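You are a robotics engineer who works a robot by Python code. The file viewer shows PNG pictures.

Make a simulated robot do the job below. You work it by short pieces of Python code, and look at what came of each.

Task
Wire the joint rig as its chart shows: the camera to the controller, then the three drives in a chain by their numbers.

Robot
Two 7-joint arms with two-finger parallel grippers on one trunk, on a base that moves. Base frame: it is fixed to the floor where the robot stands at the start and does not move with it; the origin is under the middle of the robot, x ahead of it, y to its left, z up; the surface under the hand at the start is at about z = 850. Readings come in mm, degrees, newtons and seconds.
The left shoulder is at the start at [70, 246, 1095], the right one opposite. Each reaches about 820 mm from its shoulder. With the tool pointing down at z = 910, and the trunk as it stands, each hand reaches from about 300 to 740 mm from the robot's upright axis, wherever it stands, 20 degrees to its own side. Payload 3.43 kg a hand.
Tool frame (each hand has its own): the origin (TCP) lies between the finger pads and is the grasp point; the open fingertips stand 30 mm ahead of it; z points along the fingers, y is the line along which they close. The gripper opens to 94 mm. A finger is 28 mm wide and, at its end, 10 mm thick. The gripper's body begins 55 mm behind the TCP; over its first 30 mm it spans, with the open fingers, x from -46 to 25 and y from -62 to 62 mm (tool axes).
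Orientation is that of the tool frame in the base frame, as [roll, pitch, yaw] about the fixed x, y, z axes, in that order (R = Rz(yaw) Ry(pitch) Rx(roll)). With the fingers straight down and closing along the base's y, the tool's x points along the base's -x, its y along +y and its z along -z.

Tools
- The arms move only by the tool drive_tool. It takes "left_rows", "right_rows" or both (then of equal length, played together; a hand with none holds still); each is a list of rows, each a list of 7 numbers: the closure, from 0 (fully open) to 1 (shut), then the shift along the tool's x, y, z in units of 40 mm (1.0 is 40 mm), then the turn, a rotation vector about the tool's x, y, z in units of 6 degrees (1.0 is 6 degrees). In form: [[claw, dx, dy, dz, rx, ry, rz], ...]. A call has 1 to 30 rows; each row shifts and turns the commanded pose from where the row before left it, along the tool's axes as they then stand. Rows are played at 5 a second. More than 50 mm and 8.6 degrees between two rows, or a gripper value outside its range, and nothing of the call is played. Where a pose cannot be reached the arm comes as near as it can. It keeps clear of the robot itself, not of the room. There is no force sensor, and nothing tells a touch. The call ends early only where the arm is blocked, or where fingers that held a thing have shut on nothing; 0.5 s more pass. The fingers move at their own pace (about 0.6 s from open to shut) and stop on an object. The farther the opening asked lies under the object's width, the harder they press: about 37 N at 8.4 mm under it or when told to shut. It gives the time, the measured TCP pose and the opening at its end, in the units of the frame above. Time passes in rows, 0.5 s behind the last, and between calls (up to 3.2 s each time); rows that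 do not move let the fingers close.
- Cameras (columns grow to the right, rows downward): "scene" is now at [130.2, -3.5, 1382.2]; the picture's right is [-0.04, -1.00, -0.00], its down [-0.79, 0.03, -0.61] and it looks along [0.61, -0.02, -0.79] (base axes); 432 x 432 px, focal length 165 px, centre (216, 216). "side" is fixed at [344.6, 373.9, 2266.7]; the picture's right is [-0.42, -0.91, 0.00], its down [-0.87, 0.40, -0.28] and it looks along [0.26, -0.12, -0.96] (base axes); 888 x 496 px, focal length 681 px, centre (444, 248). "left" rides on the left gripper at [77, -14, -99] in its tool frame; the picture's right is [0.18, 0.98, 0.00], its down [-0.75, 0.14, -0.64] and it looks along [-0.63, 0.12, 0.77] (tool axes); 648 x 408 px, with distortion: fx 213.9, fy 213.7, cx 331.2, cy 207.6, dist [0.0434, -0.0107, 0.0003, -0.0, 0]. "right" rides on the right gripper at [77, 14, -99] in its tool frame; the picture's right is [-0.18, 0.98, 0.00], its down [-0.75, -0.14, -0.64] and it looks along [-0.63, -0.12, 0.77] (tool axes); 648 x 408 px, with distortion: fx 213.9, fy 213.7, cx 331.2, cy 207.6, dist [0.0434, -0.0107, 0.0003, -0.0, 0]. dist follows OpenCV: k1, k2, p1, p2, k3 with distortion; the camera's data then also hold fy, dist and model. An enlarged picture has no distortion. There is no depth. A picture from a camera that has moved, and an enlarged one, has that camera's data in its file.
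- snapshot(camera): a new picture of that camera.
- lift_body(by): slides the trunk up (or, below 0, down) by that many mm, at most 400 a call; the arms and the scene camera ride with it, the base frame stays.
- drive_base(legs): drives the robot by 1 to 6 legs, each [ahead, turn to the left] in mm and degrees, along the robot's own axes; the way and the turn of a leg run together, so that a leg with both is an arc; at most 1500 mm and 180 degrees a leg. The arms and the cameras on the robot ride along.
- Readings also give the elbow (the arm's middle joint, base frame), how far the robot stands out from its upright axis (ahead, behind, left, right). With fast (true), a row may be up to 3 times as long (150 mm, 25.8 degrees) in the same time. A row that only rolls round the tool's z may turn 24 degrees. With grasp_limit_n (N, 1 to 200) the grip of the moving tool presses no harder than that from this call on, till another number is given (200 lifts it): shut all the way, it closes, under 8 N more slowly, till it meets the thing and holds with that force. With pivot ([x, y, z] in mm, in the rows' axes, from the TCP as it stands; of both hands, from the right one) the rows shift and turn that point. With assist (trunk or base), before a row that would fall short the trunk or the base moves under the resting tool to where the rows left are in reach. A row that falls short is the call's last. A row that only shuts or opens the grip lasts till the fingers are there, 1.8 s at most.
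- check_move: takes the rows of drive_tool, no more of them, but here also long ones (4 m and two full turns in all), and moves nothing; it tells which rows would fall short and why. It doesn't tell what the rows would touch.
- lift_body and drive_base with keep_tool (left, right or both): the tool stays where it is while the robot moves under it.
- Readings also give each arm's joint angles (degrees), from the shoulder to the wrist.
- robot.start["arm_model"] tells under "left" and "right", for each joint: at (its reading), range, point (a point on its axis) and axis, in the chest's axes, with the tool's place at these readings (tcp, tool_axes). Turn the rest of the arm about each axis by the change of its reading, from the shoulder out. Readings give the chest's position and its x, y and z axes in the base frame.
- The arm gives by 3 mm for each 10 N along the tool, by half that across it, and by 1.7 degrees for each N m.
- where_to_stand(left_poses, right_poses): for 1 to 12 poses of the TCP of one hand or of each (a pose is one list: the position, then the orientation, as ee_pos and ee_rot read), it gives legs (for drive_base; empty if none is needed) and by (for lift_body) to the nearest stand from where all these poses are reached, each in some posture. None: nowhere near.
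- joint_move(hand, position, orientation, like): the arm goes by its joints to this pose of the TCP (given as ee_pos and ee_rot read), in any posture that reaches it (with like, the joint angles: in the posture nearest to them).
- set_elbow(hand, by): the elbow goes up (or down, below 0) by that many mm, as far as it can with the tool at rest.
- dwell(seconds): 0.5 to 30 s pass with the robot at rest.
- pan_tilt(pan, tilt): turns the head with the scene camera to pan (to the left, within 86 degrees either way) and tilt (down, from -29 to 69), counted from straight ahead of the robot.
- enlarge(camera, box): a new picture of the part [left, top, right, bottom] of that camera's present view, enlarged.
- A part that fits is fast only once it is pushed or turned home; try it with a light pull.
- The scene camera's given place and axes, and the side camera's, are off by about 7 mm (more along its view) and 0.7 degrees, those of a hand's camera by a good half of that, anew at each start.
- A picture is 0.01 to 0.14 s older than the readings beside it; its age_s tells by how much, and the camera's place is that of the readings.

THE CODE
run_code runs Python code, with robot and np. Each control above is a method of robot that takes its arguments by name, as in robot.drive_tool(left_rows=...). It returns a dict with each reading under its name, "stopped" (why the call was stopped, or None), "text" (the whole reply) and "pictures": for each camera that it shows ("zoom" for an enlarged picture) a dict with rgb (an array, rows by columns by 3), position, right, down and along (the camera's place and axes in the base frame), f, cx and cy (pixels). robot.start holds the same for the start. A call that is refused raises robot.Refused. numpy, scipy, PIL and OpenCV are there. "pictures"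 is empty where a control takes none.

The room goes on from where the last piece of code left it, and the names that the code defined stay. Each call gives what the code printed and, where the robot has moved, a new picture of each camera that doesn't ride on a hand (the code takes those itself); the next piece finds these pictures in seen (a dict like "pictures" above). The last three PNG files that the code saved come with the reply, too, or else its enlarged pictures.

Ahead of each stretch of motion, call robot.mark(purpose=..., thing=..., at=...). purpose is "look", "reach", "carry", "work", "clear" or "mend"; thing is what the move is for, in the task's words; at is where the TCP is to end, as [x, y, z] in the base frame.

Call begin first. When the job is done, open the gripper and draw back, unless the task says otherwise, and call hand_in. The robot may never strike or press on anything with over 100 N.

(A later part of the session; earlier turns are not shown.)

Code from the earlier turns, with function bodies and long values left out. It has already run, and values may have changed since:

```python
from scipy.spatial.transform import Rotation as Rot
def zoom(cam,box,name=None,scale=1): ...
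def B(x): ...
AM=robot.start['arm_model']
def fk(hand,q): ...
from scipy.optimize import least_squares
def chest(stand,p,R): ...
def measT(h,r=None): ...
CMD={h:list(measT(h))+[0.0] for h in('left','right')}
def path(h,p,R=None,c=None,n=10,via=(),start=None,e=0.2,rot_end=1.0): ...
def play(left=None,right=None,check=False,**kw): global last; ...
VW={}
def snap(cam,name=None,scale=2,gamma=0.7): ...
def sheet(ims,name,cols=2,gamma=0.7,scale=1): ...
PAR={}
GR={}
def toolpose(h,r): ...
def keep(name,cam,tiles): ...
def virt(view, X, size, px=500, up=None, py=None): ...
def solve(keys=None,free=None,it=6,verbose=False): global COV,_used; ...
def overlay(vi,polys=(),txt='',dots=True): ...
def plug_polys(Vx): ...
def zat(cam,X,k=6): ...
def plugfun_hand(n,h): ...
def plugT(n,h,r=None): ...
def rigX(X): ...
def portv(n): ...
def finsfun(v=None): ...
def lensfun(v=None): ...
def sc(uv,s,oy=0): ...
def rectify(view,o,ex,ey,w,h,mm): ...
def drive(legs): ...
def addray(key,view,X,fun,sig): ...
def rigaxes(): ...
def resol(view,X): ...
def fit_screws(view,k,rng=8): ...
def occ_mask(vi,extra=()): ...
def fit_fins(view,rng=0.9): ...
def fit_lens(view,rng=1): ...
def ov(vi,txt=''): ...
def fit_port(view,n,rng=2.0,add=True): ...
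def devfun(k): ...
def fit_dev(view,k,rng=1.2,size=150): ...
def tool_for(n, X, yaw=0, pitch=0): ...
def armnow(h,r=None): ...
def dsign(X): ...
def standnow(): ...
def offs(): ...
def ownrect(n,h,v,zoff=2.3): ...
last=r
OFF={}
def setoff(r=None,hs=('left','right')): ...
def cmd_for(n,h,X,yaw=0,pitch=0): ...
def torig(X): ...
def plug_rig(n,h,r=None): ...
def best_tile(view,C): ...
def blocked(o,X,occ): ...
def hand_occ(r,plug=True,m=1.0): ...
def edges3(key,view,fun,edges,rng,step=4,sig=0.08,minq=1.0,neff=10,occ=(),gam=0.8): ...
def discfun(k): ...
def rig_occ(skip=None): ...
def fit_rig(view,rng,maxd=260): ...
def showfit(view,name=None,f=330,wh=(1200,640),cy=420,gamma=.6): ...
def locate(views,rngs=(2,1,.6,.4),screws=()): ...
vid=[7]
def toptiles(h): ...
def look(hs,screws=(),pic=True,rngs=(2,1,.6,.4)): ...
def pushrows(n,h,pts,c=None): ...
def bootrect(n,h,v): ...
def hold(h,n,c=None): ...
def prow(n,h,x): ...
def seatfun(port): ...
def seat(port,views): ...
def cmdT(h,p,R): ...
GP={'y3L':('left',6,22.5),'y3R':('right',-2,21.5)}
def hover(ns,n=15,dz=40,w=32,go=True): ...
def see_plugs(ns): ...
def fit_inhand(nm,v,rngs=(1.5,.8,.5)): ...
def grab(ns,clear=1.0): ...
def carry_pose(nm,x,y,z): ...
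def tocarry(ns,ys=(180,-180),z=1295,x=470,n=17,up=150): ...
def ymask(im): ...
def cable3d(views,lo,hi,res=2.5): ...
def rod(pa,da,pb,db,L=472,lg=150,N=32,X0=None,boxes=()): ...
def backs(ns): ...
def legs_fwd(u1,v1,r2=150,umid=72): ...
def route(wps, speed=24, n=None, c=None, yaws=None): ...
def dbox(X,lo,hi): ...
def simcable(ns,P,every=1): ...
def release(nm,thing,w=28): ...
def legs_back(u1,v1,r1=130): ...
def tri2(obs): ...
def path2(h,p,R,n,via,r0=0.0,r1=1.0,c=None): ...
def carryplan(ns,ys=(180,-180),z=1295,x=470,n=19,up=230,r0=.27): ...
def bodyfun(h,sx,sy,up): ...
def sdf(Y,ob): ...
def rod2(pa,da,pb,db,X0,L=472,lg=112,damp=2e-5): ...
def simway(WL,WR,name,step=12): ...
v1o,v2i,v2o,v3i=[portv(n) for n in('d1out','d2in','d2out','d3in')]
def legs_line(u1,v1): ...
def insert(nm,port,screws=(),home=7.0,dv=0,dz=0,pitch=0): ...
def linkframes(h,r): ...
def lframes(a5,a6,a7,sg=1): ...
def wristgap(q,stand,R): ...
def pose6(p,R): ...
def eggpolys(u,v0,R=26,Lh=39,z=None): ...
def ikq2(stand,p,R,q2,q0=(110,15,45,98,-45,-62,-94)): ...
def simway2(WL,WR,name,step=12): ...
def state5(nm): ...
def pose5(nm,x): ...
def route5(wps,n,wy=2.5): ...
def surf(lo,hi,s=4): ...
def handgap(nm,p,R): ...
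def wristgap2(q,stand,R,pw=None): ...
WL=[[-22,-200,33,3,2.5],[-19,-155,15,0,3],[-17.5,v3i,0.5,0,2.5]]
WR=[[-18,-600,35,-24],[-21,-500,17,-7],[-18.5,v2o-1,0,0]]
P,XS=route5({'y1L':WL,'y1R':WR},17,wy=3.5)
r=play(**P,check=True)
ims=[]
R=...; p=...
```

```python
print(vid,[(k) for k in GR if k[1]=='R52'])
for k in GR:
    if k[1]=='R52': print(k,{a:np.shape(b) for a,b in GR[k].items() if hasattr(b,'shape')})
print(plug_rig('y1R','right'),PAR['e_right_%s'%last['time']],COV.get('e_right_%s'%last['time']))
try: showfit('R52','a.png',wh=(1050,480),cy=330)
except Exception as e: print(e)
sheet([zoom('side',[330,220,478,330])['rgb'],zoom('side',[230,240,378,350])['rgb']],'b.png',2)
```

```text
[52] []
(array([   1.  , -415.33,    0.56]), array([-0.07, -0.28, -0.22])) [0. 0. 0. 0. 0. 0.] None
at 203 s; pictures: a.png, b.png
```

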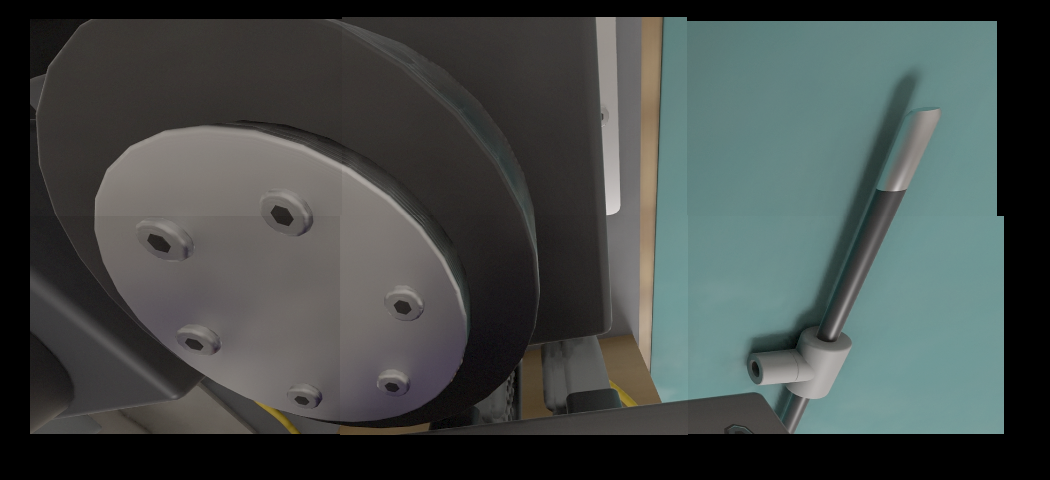

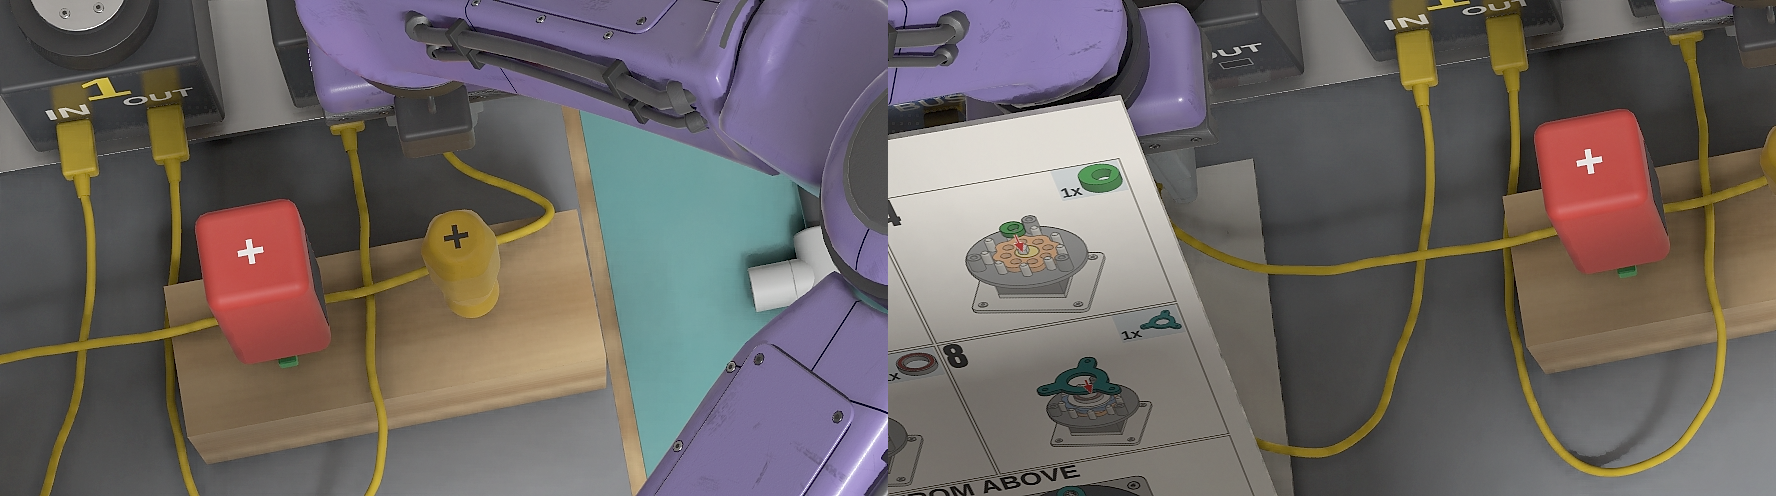

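```python
locate(['R52'],(2,1,.6,.4),[]);print(plug_rig('y1R','right'))
showfit('R52','b.png',wh=(1050,480),cy=330)
vs=look(['left'],[('left','3')]);setoff(hs=['left']);print(plug_rig('y1L','left'))
```

```text
('dev1', 'R52') 5 0.17 | ('dev2', 'R52') 12 0.05 | ('disc2', 'R52') 64 0.07 | 
(array([   0.66, -415.75,    0.32]), array([-0.13, -0.28, -0.3 ]))
('devctl', 'L53') 20 0.03 | ('dev3', 'L53') 8 0.08 | ('disc3', 'L53') 33 0.17 | 
left true-cmd [1.41 1.04 1.49] [ 0.02 -0.06 -0.17]
(array([ -17.7 , -123.28,    0.8 ]), array([ 0.07,  2.52, -0.29]))
at 203 s; pictures: b.png, a.png
```

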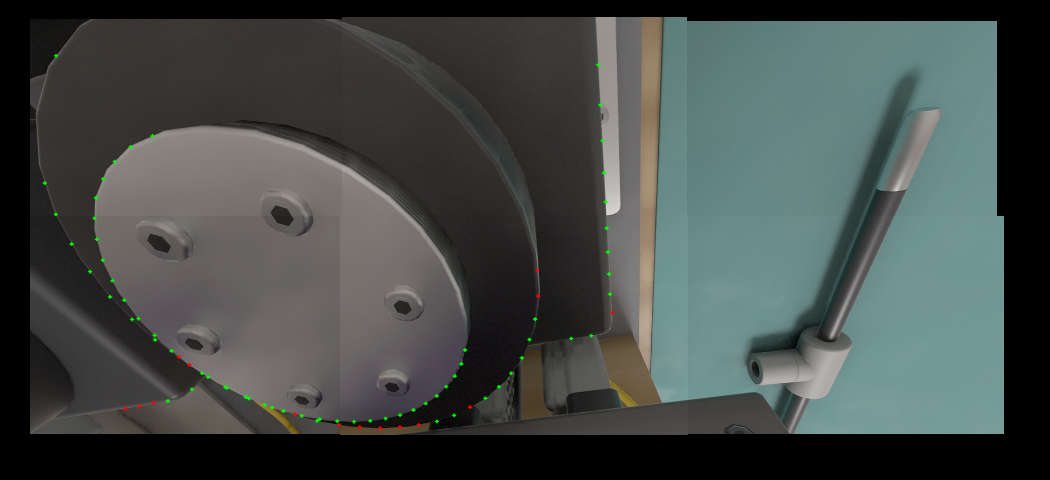

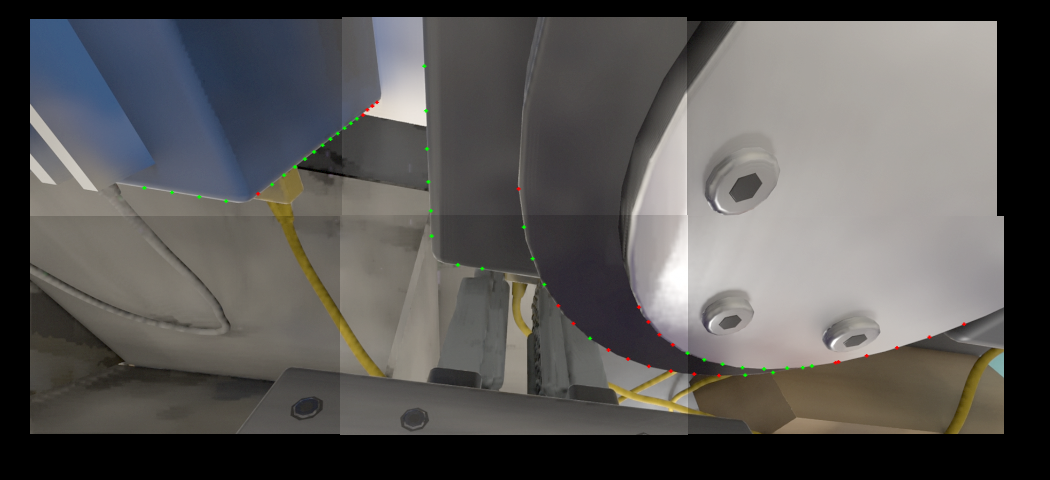

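```python
release('y1R','yellow plug in DRIVE 2 OUT')
P=route({'y1R':[[-3,v2o,70],[-12,v2o-50,290]]},n=12)
r=play(**P,check=True)
if 'every row' in r['text']:
    play(**P)
    vs=look(['left'],[('left','3')]);setoff(hs=['left']);print(plug_rig('y1L','left'))
    vs=look(['right'],pic=False);VW[vs[0]]['tiles']+=zat('right',[rigX([-20,v2o,0])]);sheet(seat('d2out',vs),'b.png',1,scale=1.5)
    sheet([zoom('side',[300,190,478,340])['rgb']],'c.png',1,scale=1.5)
```

```text
t 203.2 stopped None chest [ 194.22  735.23 1249.1 ] base [372.9, 665.3, -13.2]
  left [635.51 749.87 923.1 ] err [1.59 1.78 2.59] rot [-0.17 -0.29 -0.05] w 14.9 q [ 109.    3.   45.   91.  -41.  -60. -101.] elb [ 543.  981. 1325.]
  right [655.68 456.58 920.2 ] err [1.64 2.26 0.  ] rot [0.24 0.14 0.12] w 27.8 q [ 120.   49.   29.  110.  -70.  -56. -114.] elb [ 461.  284. 1328.]
right_rows 12 max mm 29.64288435169584 max deg 0.0
every row is in reach
t 206.1 stopped None chest [ 194.35  735.16 1248.8 ] base [372.8, 665.3, -13.2]
  left [635.63 749.8  923.  ] err [1.71 1.71 2.49] rot [-0.17 -0.29 -0.05] w 14.9 q [ 109.    3.   45.   91.  -41.  -60. -101.] elb [ 543.  981. 1325.]
  right [ 645.68  405.35 1209.6 ] err [ 2.13  0.99 -0.6 ] rot [0.24 0.14 0.12] w 27.8 q [ 158.   65.   37.  110.  -29. -111. -109.] elb [ 347.  239. 1374.]
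('devctl', 'L54') 20 0.09 | ('dev3', 'L54') 8 0.06 | ('disc3', 'L54') 27 0.16 | 
left true-cmd [1.41 0.71 2.  ] [-0.02 -0.05 -0.15]
(array([ -17.7 , -123.62,    1.31]), array([ 0.02,  2.53, -0.27]))
('dev2', 'R55') 35 0.14 | ('disc2', 'R55') 58 0.10 | 
d2out seat [ 0.52 -0.   -0.  ]
at 206 s; pictures: scene, side, a.png, b.png, c.png
```

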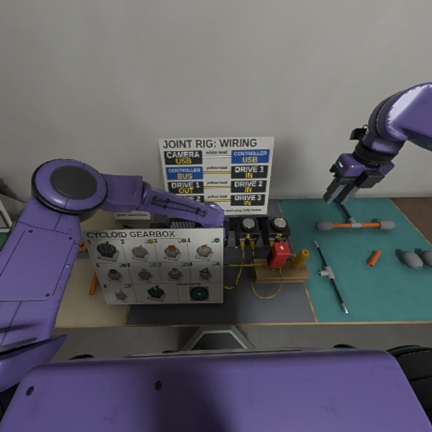

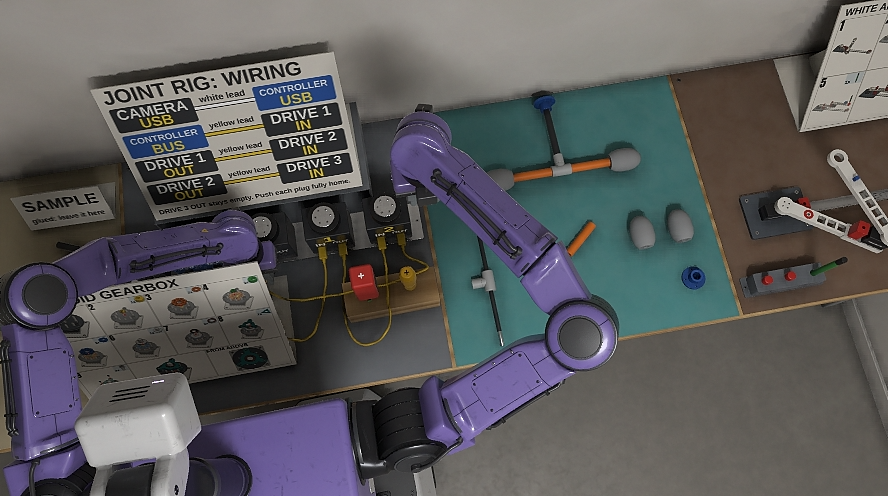

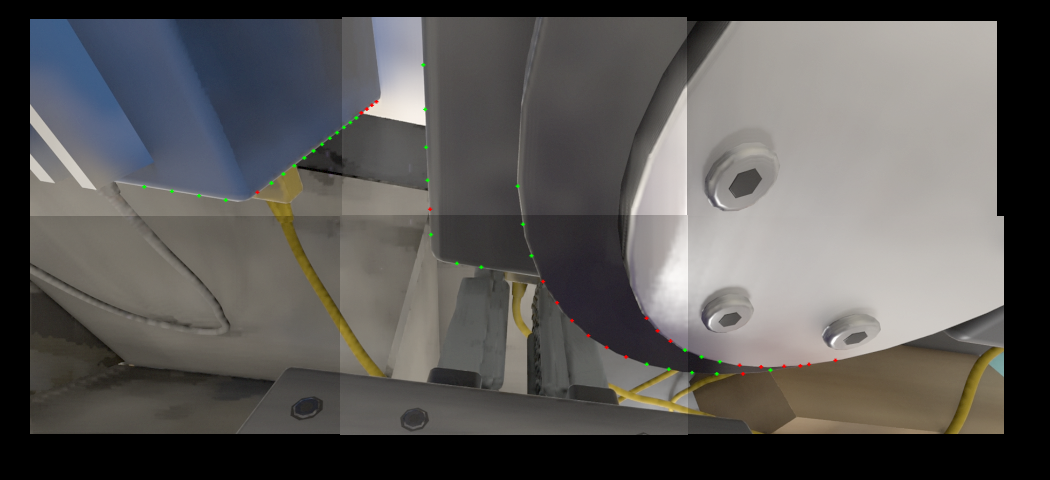

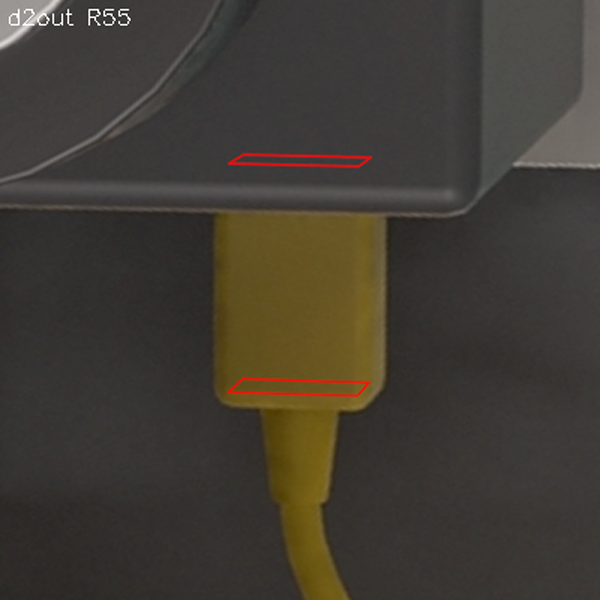

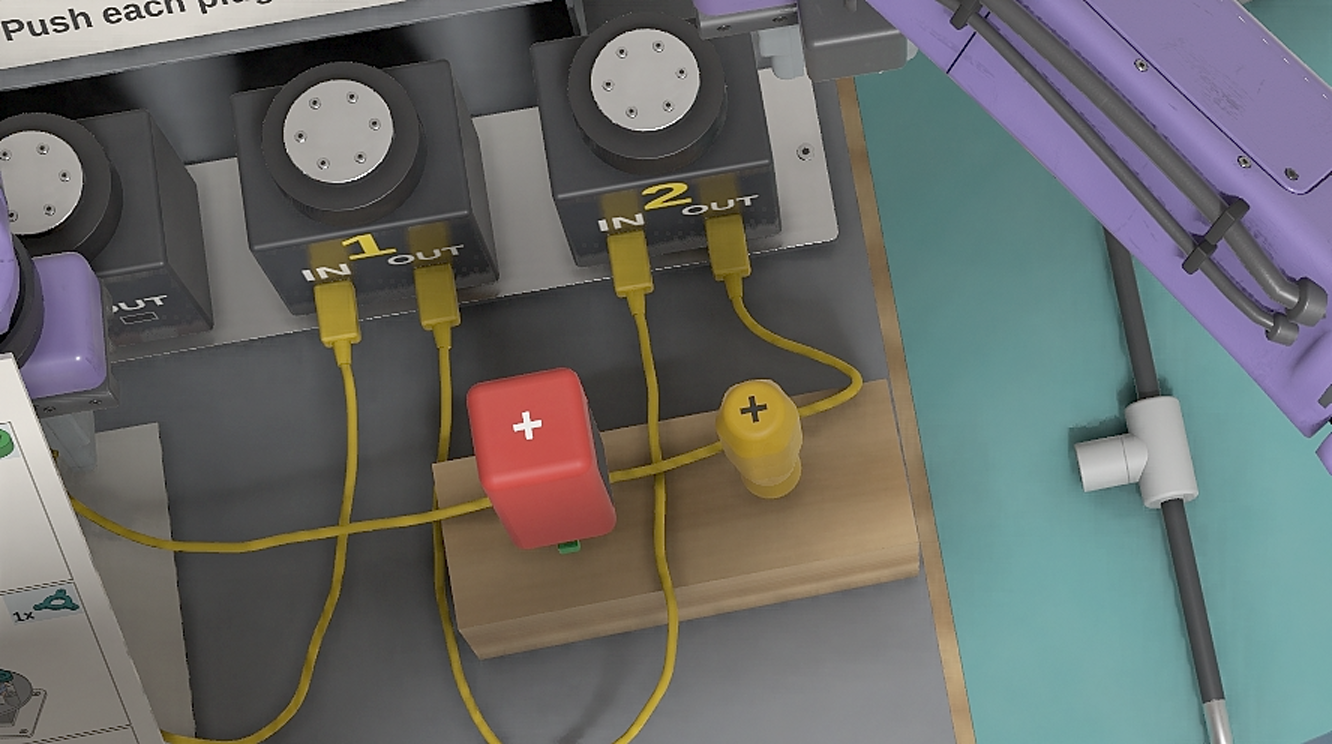

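```python
def lrows(l): return [(*cmd_for('y1L','left',[x,v3i,13*np.sin(np.radians(p))],0,p),1.0) for x,p in l]
robot.mark(purpose='work',thing='yellow plug into DRIVE 3 IN',at=B(tool_for('y1L',[0,v3i,0])[0]).tolist())
play(left=lrows([(-16.5,2.0),(-15,1.5),(-13,1.0),(-11,.5),(-8,0)]))
def look2(h,s):
    try: return look([h],[(h,s)])
    except ValueError: return look([h])
vs=look2('left','3');print('entry',plug_rig('y1L','left'))
p,R=toolpose('left',last);print(wristgap2(np.array(last['left_joint angles']),standnow(),R,p-190*R[:,2]),handgap('y1L',p,R))
ims=[]
for v in('L49','L54',vs[0]):
    p,R=plugT('y1L','left',VW[v]['r']);ims.append(overlay(virt(v,p-28*R[:,0],48,450),plug_polys(plugfun_hand('y1L','left')(v))[:2],v))
sheet(ims,'b.png',3,gamma=.55)
```

```text
t 207.5 stopped None chest [ 193.84  734.72 1248.1 ] base [372.8, 665.3, -13.2]
  left [642.34 747.82 920.3 ] err [-0.15  0.16  2.29] rot [-0.16  0.04  0.07] w 14.9 q [ 109.    2.   44.   90.  -42.  -58. -100.] elb [ 541.  977. 1330.]
  right [ 645.44  405.91 1210.  ] err [ 1.88  1.55 -0.2 ] rot [0.24 0.14 0.12] w 27.8 q [ 158.   64.   37.  110.  -29. -111. -109.] elb [ 350.  238. 1373.]
('devctl', 'L56') 20 0.02 | ('dev3', 'L56') 9 0.13 | ('disc3', 'L56') 35 0.19 | ('dev1', 'L56') 4 0.01 | ('finends', 'L56') 3 0.01 | 
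entry (array([  -9.16, -123.96,    0.48]), array([-0.12,  0.17,  0.29]))
(6.6, 48) [ 11.5   0.   42.1 149.8]
at 208 s; pictures: scene, side, a.png, b.png
```

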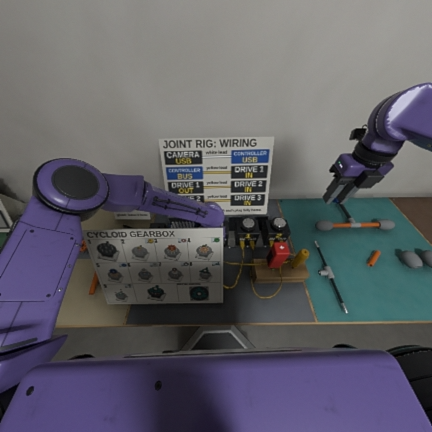

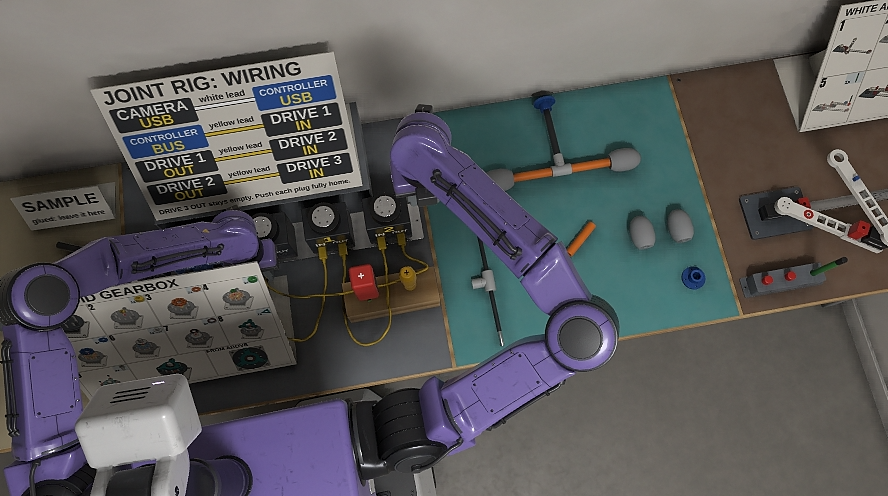

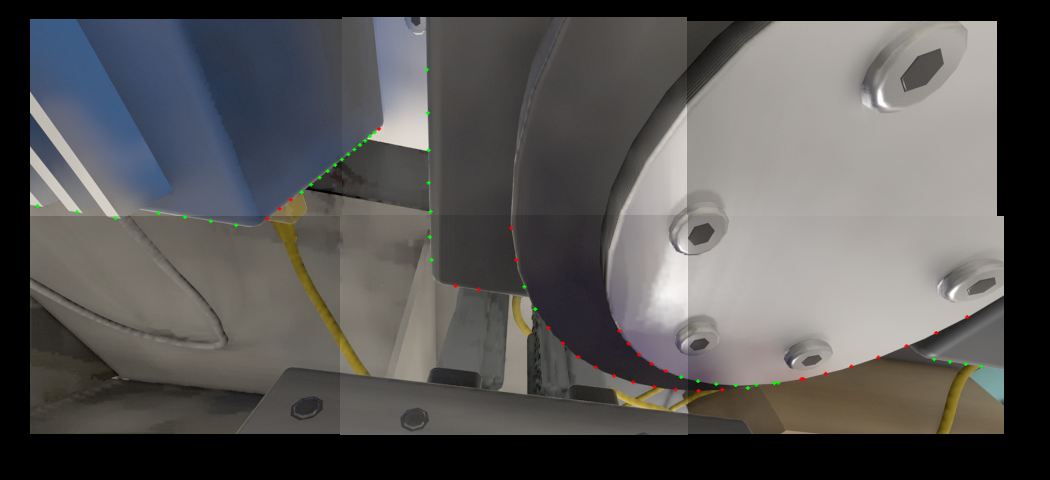

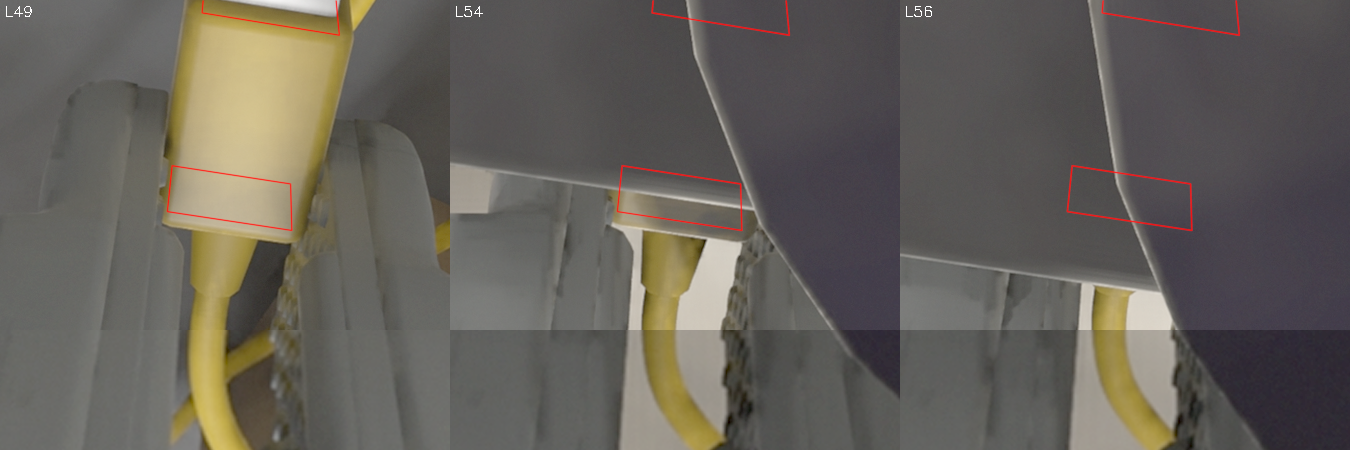

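```python
rows=[(*cmd_for('y1L','left',[x,v3i,0],0,p),1.0) for x,p in[(-4,0),(0,-.1),(3.5,-.4),(7,-.7),(7,-.7),(2,-.2),(-1.7,0)]]
play(left=rows)
vs=look2('left','3');print('after the pull',plug_rig('y1L','left'))
p,R=toolpose('left',last);print(wristgap2(np.array(last['left_joint angles']),standnow(),R,p-190*R[:,2]),handgap('y1L',p,R))
vid[0]+=1;v='R%d'%vid[0];keep(v,'right',zat('right',[rigX([-15,v3i,0])]));sheet([overlay(virt(v,rigX([-15,v3i,20]),160,700,up=[0,0,1]),[],v)],'b.png',1,gamma=.55)
```

```text
t 209.4 stopped None chest [ 194.3   734.53 1250.5 ] base [373.1, 665.2, -13.2]
  left [652.77 748.65 919.5 ] err [3.97 1.01 1.49] rot [ 0.04 -0.56 -0.04] w 14.9 q [ 109.    2.   44.   88.  -42.  -58. -101.] elb [ 540.  974. 1323.]
  right [ 646.48  405.45 1209.8 ] err [ 2.93  1.1  -0.4 ] rot [0.24 0.14 0.12] w 27.8 q [ 158.   64.   37.  110.  -29. -111. -109.] elb [ 350.  238. 1373.]
('finends', 'L57') 4 0.01 | ('devctl', 'L57') 19 0.05 | ('dev3', 'L57') 11 0.09 | ('disc3', 'L57') 44 0.07 | ('dev1', 'L57') 4 0.01 | 
after the pull (array([   0.63, -124.16,    0.26]), array([-0.01, -0.27,  0.11]))
(14.1, 54) [  2.4   0.   50.  152.6]
at 209 s; pictures: scene, side, a.png, b.png
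```

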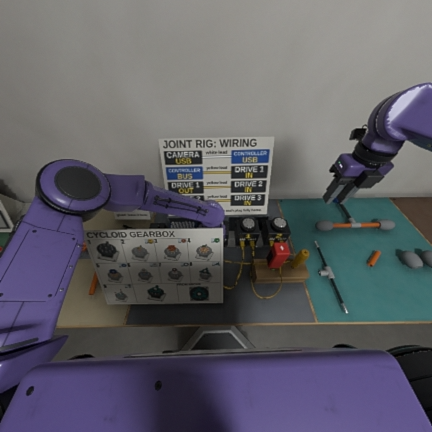

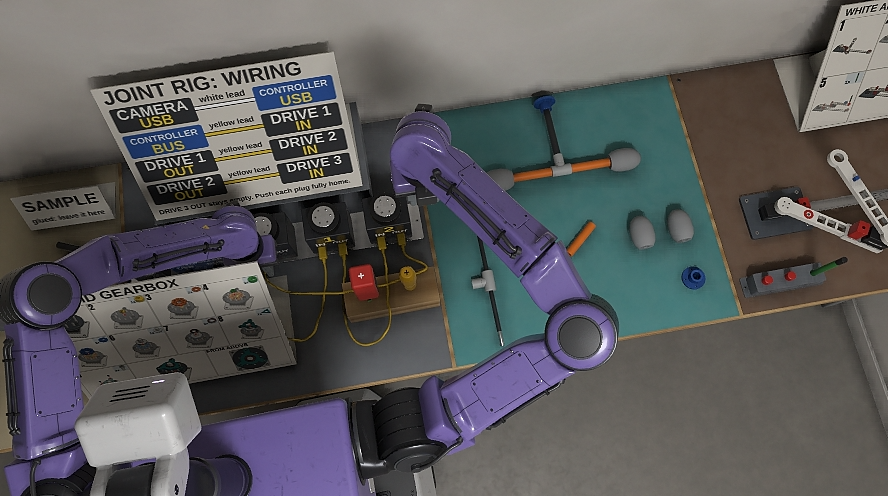

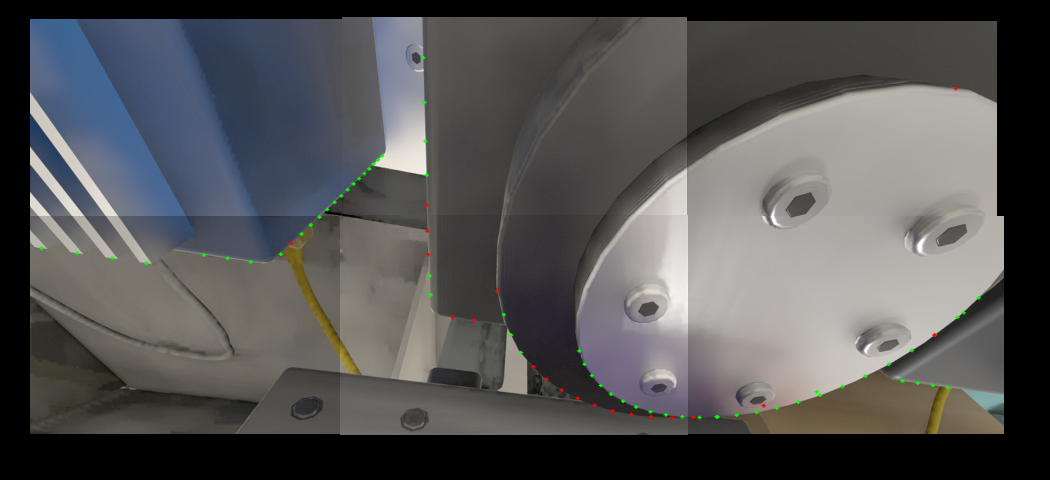

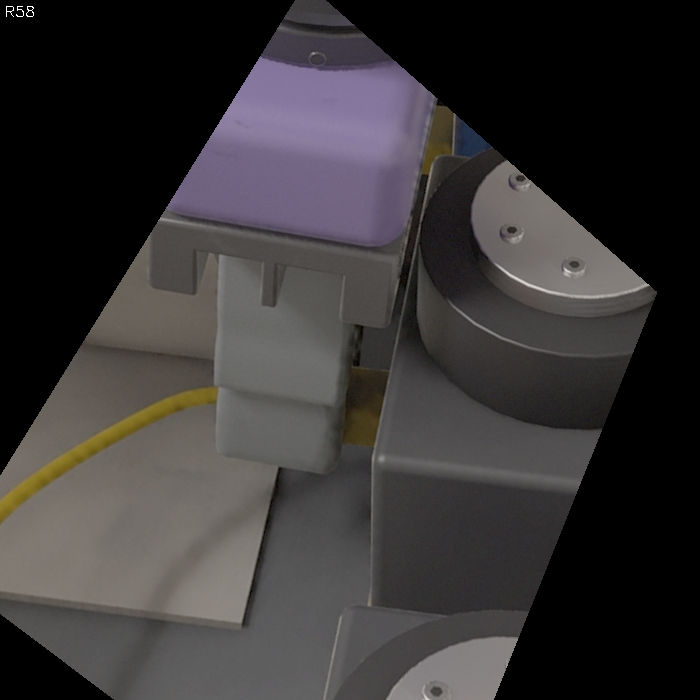

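```python
P,XS=route5({'y1L':[[0,v3i,22,0,.5],[4,v3i-12,70,0,1],[8,v3i-30,150,0,1],[8,v3i-40,300,0,0]]},14)
st=standnow()
def ikq3(stand,p,R,q3,q0=(110,5,45,90,-42,-60,-100)):
    pc,Rc=chest(stand,p,R);lo,hi=np.array(AM['left']['range']).T
    def f(q):
        P_,A,t,Rt,_=fk('left',q);return np.r_[t-pc,200*Rot.from_matrix(Rt@Rc.T).as_rotvec(),q[2]-q3]
    return least_squares(f,np.array(q0,float),bounds=(lo,hi)).x
G=[]
for a in XS['y1L']:
    p,R=pose5('y1L',a);g=handgap('y1L',p,R);w=wristgap2(ikq3(st,p,R,44),st,R);G.append([g[0],g[2],w[0]]);print(a[:3].round(),G[-1])
G=np.min(G,0)
if G[0]>2 and G[1]>6 and G[2]>6:
    release('y1L','yellow plug in DRIVE 3 IN')
    P,XS=route5({'y1L':[[0,v3i,22,0,.5],[4,v3i-12,70,0,1],[8,v3i-30,150,0,1],[8,v3i-40,300,0,0]]},14)
    r=play(**P,check=True)
    if 'every row' in r['text']: play(**P)
    snap('left','a.png',2,.6)
```

```text
[  -1. -124.    6.] [np.float64(4.2), np.float64(46.1), 14.0]
[   0. -124.   24.] [np.float64(12.6), np.float64(38.9), 17.6]
[   2. -129.   49.] [np.float64(12.6), np.float64(29.0), 21.1]
[   4. -137.   74.] [np.float64(14.1), np.float64(18.5), 36.8]
[   6. -143.   98.] [np.float64(16.7), np.float64(15.5), 56.2]
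[   7. -149.  123.] [np.float64(36.3), np.float64(14.5), 77.7]
[   8. -154.  148.] [np.float64(58.0), np.float64(28.7), 99.6]
[   8. -156.  173.] [np.float64(81.9), np.float64(42.2), 121.5]
[   8. -159.  199.] [np.float64(106.5), np.float64(39.7), 143.5]
[   8. -161.  224.] [np.float64(131.4), np.float64(37.8), 165.5]
[   8. -163.  250.] [np.float64(156.6), np.float64(46.9), 188.3]
[   8. -164.  275.] [np.float64(181.9), np.float64(65.3), 211.6]
[   8. -164.  294.] [np.float64(200.2), np.float64(80.9), 228.6]
[   8. -164.  300.] [np.float64(206.3), np.float64(86.2), 234.3]
t 210.0 stopped None chest [ 193.79  734.5  1250.5 ] base [372.8, 665.3, -13.2]
  left [651.19 748.76 920.4 ] err [2.39 1.12 2.39] rot [0.04 0.04 0.06] w 27.8 q [ 109.    2.   44.   88.  -42.  -59. -101.] elb [ 540.  975. 1321.]
  right [ 646.07  405.45 1209.9 ] err [ 2.51  1.09 -0.3 ] rot [0.24 0.14 0.12] w 27.8 q [ 158.   64.   37.  110.  -29. -111. -109.] elb [ 350.  238. 1373.]
left_rows 14 max mm 25.874429653753776 max deg 0.3732419080886366
every row is in reach
t 213.2 stopped None chest [ 193.87  734.63 1250.3 ] base [372.8, 665.3, -13.2]
  left [ 658.32  706.81 1217.7 ] err [-0.04 -0.8  -0.31] rot [-0.06  0.14  0.07] w 27.8 q [135.   3.  60.  79.  -6. -99. -94.] elb [ 475.  977. 1443.]
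  right [ 646.05  405.55 1209.9 ] err [ 2.49  1.19 -0.3 ] rot [0.24 0.14 0.12] w 27.8 q [ 158.   64.   37.  110.  -29. -111. -109.] elb [ 350.  238. 1373.]
at 213 s; pictures: scene, side, a.png
```

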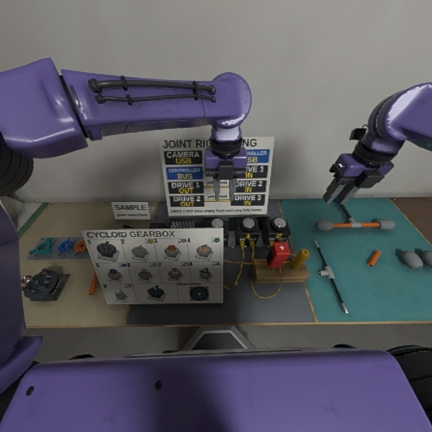

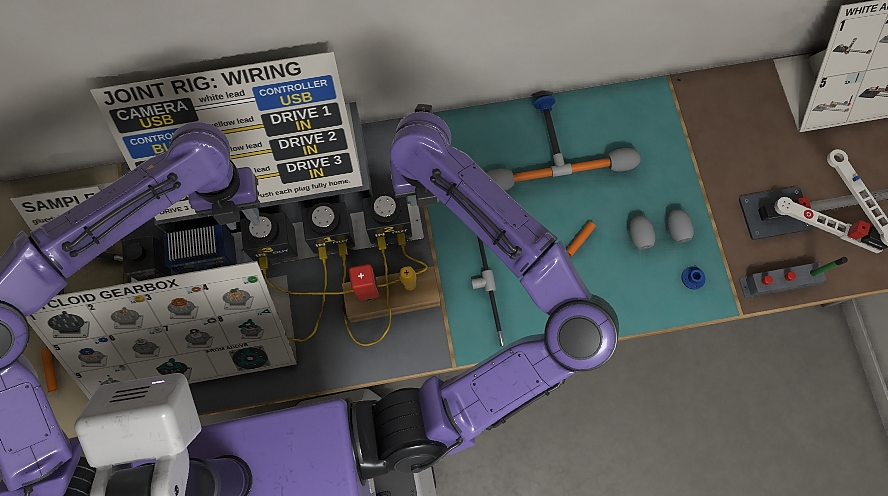

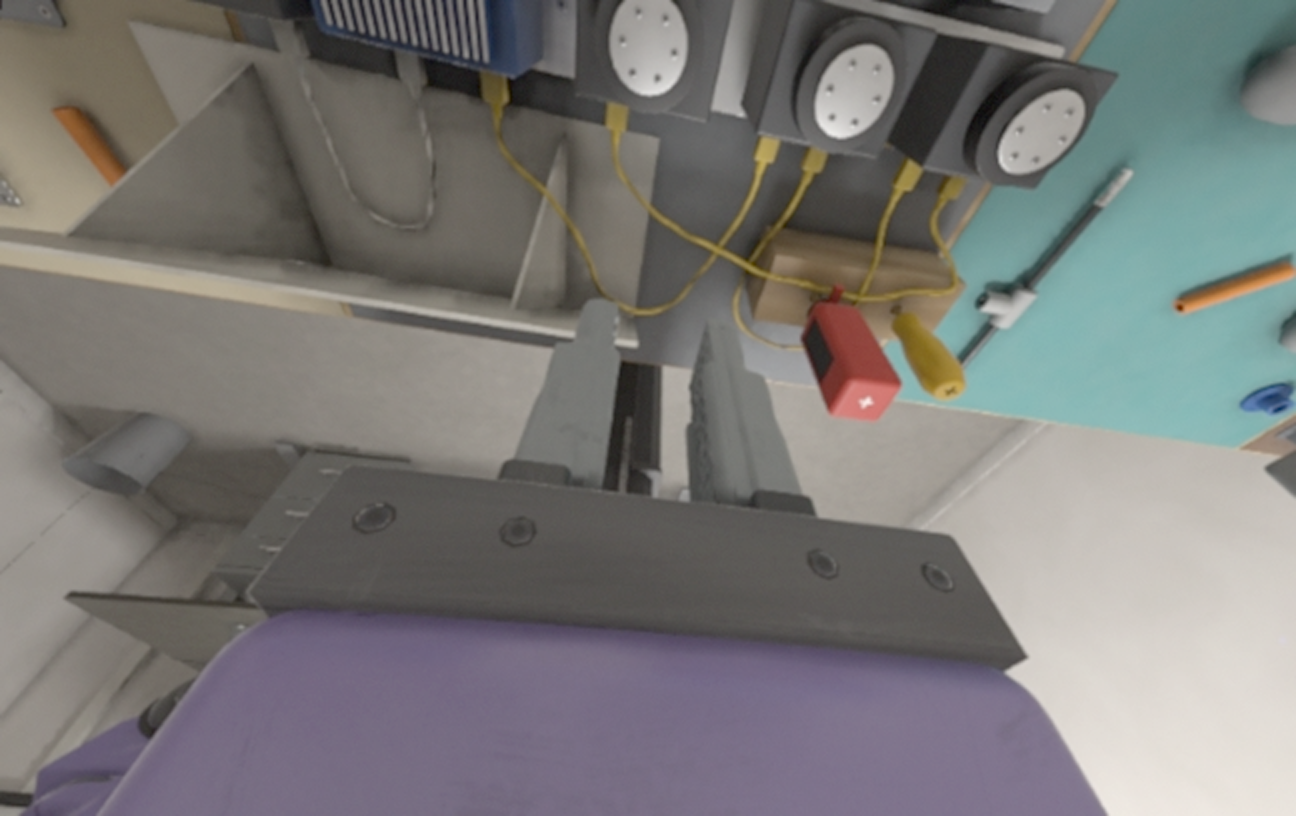

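```python
vs=look(['left','right'],pic=False);ims=[]
for port,v in[(p_,vs[0]) for p_ in('cam','usb','bus','d3in','d1in','d1out')]+[('d2in',vs[1]),('d2out',vs[1])]:
    VW[v]['tiles']+=zat(VW[v]['cam'],[rigX([-20,portv(port),0])])
    try: ims+=seat(port,[v])
    except Exception as e: print(port,e)
sheet(ims,'a.png',4,gamma=.6)
keep('Send','side',[zoom('side',[max(0,i*296-4),max(0,j*165-3),min(888,(i+1)*296+4),min(496,(j+1)*165+3)]) for j in range(3) for i in range(3)])
sheet([overlay(virt(v,[680,250,860],1750,1400,up=[1,0,0],py=560),[],v) for v in('S0','Send')],'b.png',1,gamma=.8)
sheet([overlay(virt(v,[600,560,950],420,750,up=[1,0,0]),[],v) for v in('S0','Send')],'c.png',2,gamma=.8)
```

```text
('finends', 'L59') 16 0.04 | ('devctl', 'L59') 40 0.24 | ('dev3', 'L59') 23 0.08 | ('disc3', 'L59') 68 0.11 | ('dev1', 'L59') 33 0.20 | ('disc1', 'L59') 55 0.14 | ('dev2', 'R59') 34 0.16 | ('disc2', 'R59') 57 0.08 | ('fins', 'L59') 40 0.15 | 
cam seat [ 0.33 -0.    0.  ]
usb seat [ 0.3 -0.   0. ]
bus seat [ 0.51 -0.   -0.  ]
d3in seat [ 0.53  0.   -0.  ]
d1in seat [ 0.53 -0.   -0.  ]
d1out seat [ 0.52 -0.   -0.  ]
d2in seat [ 0.47 -0.   -0.  ]
d2out seat [ 0.48 -0.   -0.  ]
at 213 s; pictures: a.png, b.png, c.png
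```

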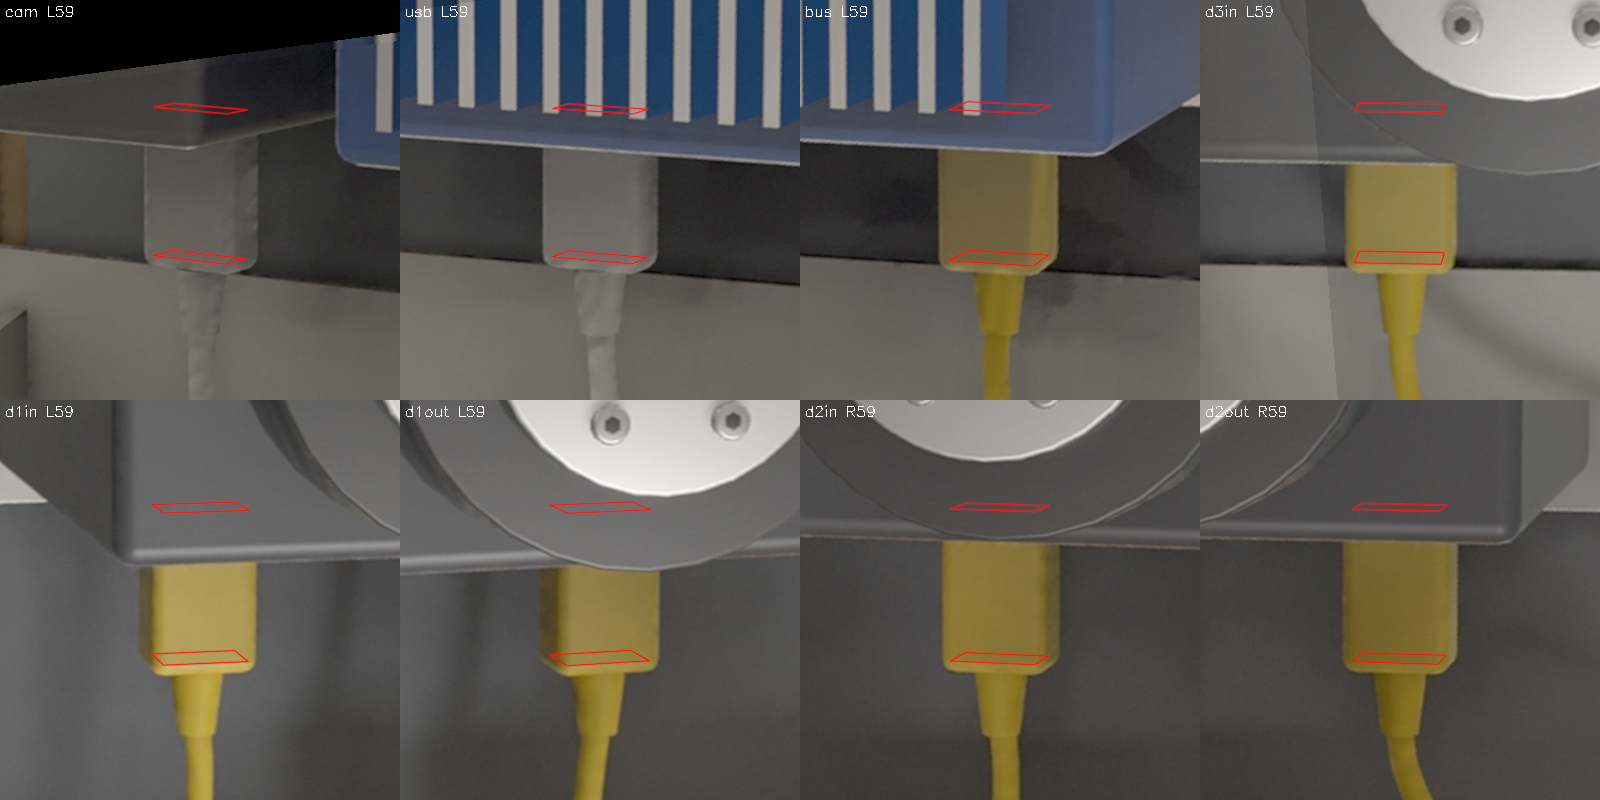

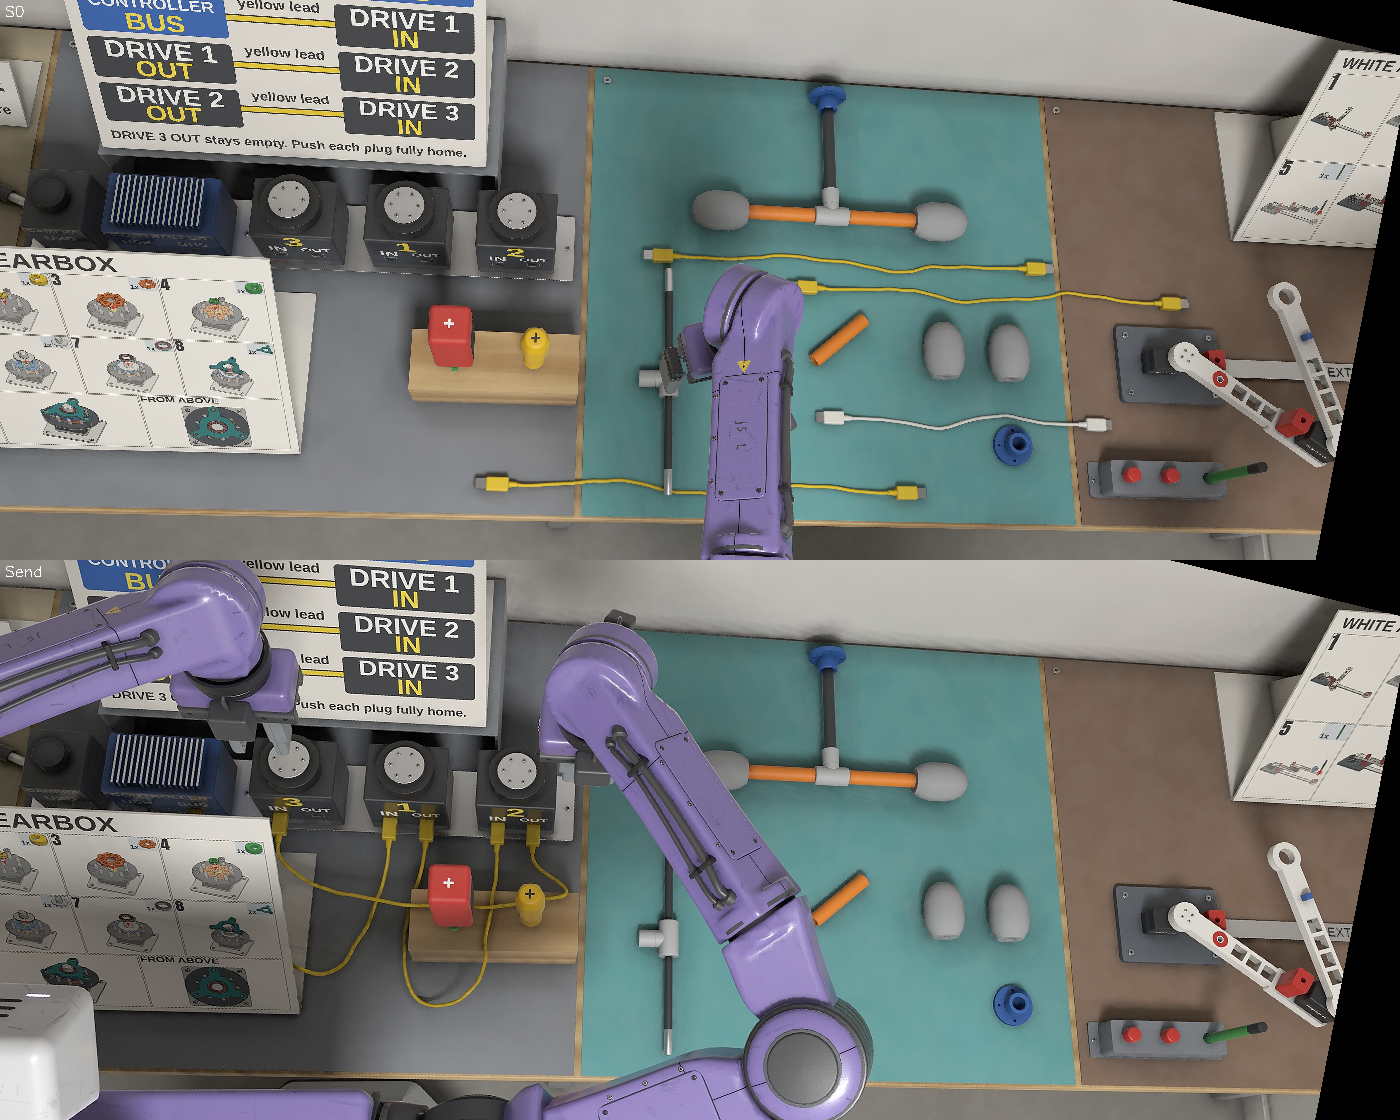

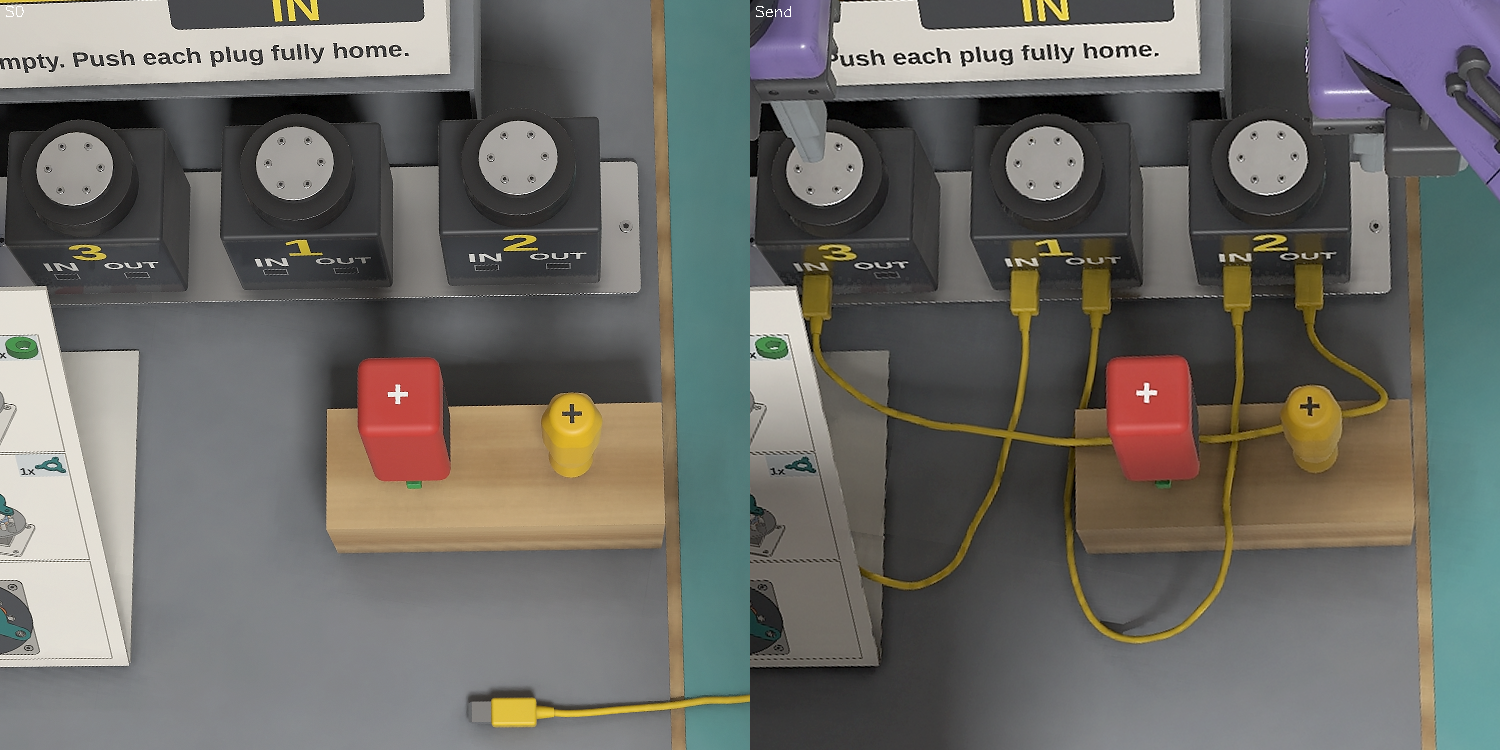

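```python
P={'left':path('left',CMD['left'][0]+[-70,110,25],None,0.0,7),'right':path('right',CMD['right'][0]+[-70,60,30],None,0.0,7)}
r=play(**P,check=True)
if 'every row' in r['text']:
    robot.mark(purpose='clear',thing='joint rig',at=B(P['left'][-1][0]).tolist());play(**P)
sheet([zoom('side',[80,40,480,370])['rgb']],'a.png',1,gamma=.8,scale=1.6)
snap('left','b.png',2,.6);
```

```text
left_rows 7 max mm 23.706996513128278 max deg 0.0
right_rows 7 max mm 17.31314234791563 max deg 0.0
every row is in reach
t 215.3 stopped None chest [ 195.35  734.08 1248.  ] base [372.9, 665.3, -13.2]
  left [ 589.45  819.35 1242.3 ] err [ 1.1   1.75 -0.71] rot [-0.16 -0.16  0.07] w 94.2 q [148.  27.  58. 107.  -8. -99. -91.] elb [ 415. 1096. 1467.]
  right [ 576.66  465.38 1240.1 ] err [ 3.1   1.02 -0.1 ] rot [0.14 0.05 0.11] w 93.5 q [ 153.   70.   56.  123.  -18. -124.  -85.] elb [ 346.  229. 1348.]
at 215 s; pictures: scene, side, a.png, b.png
```

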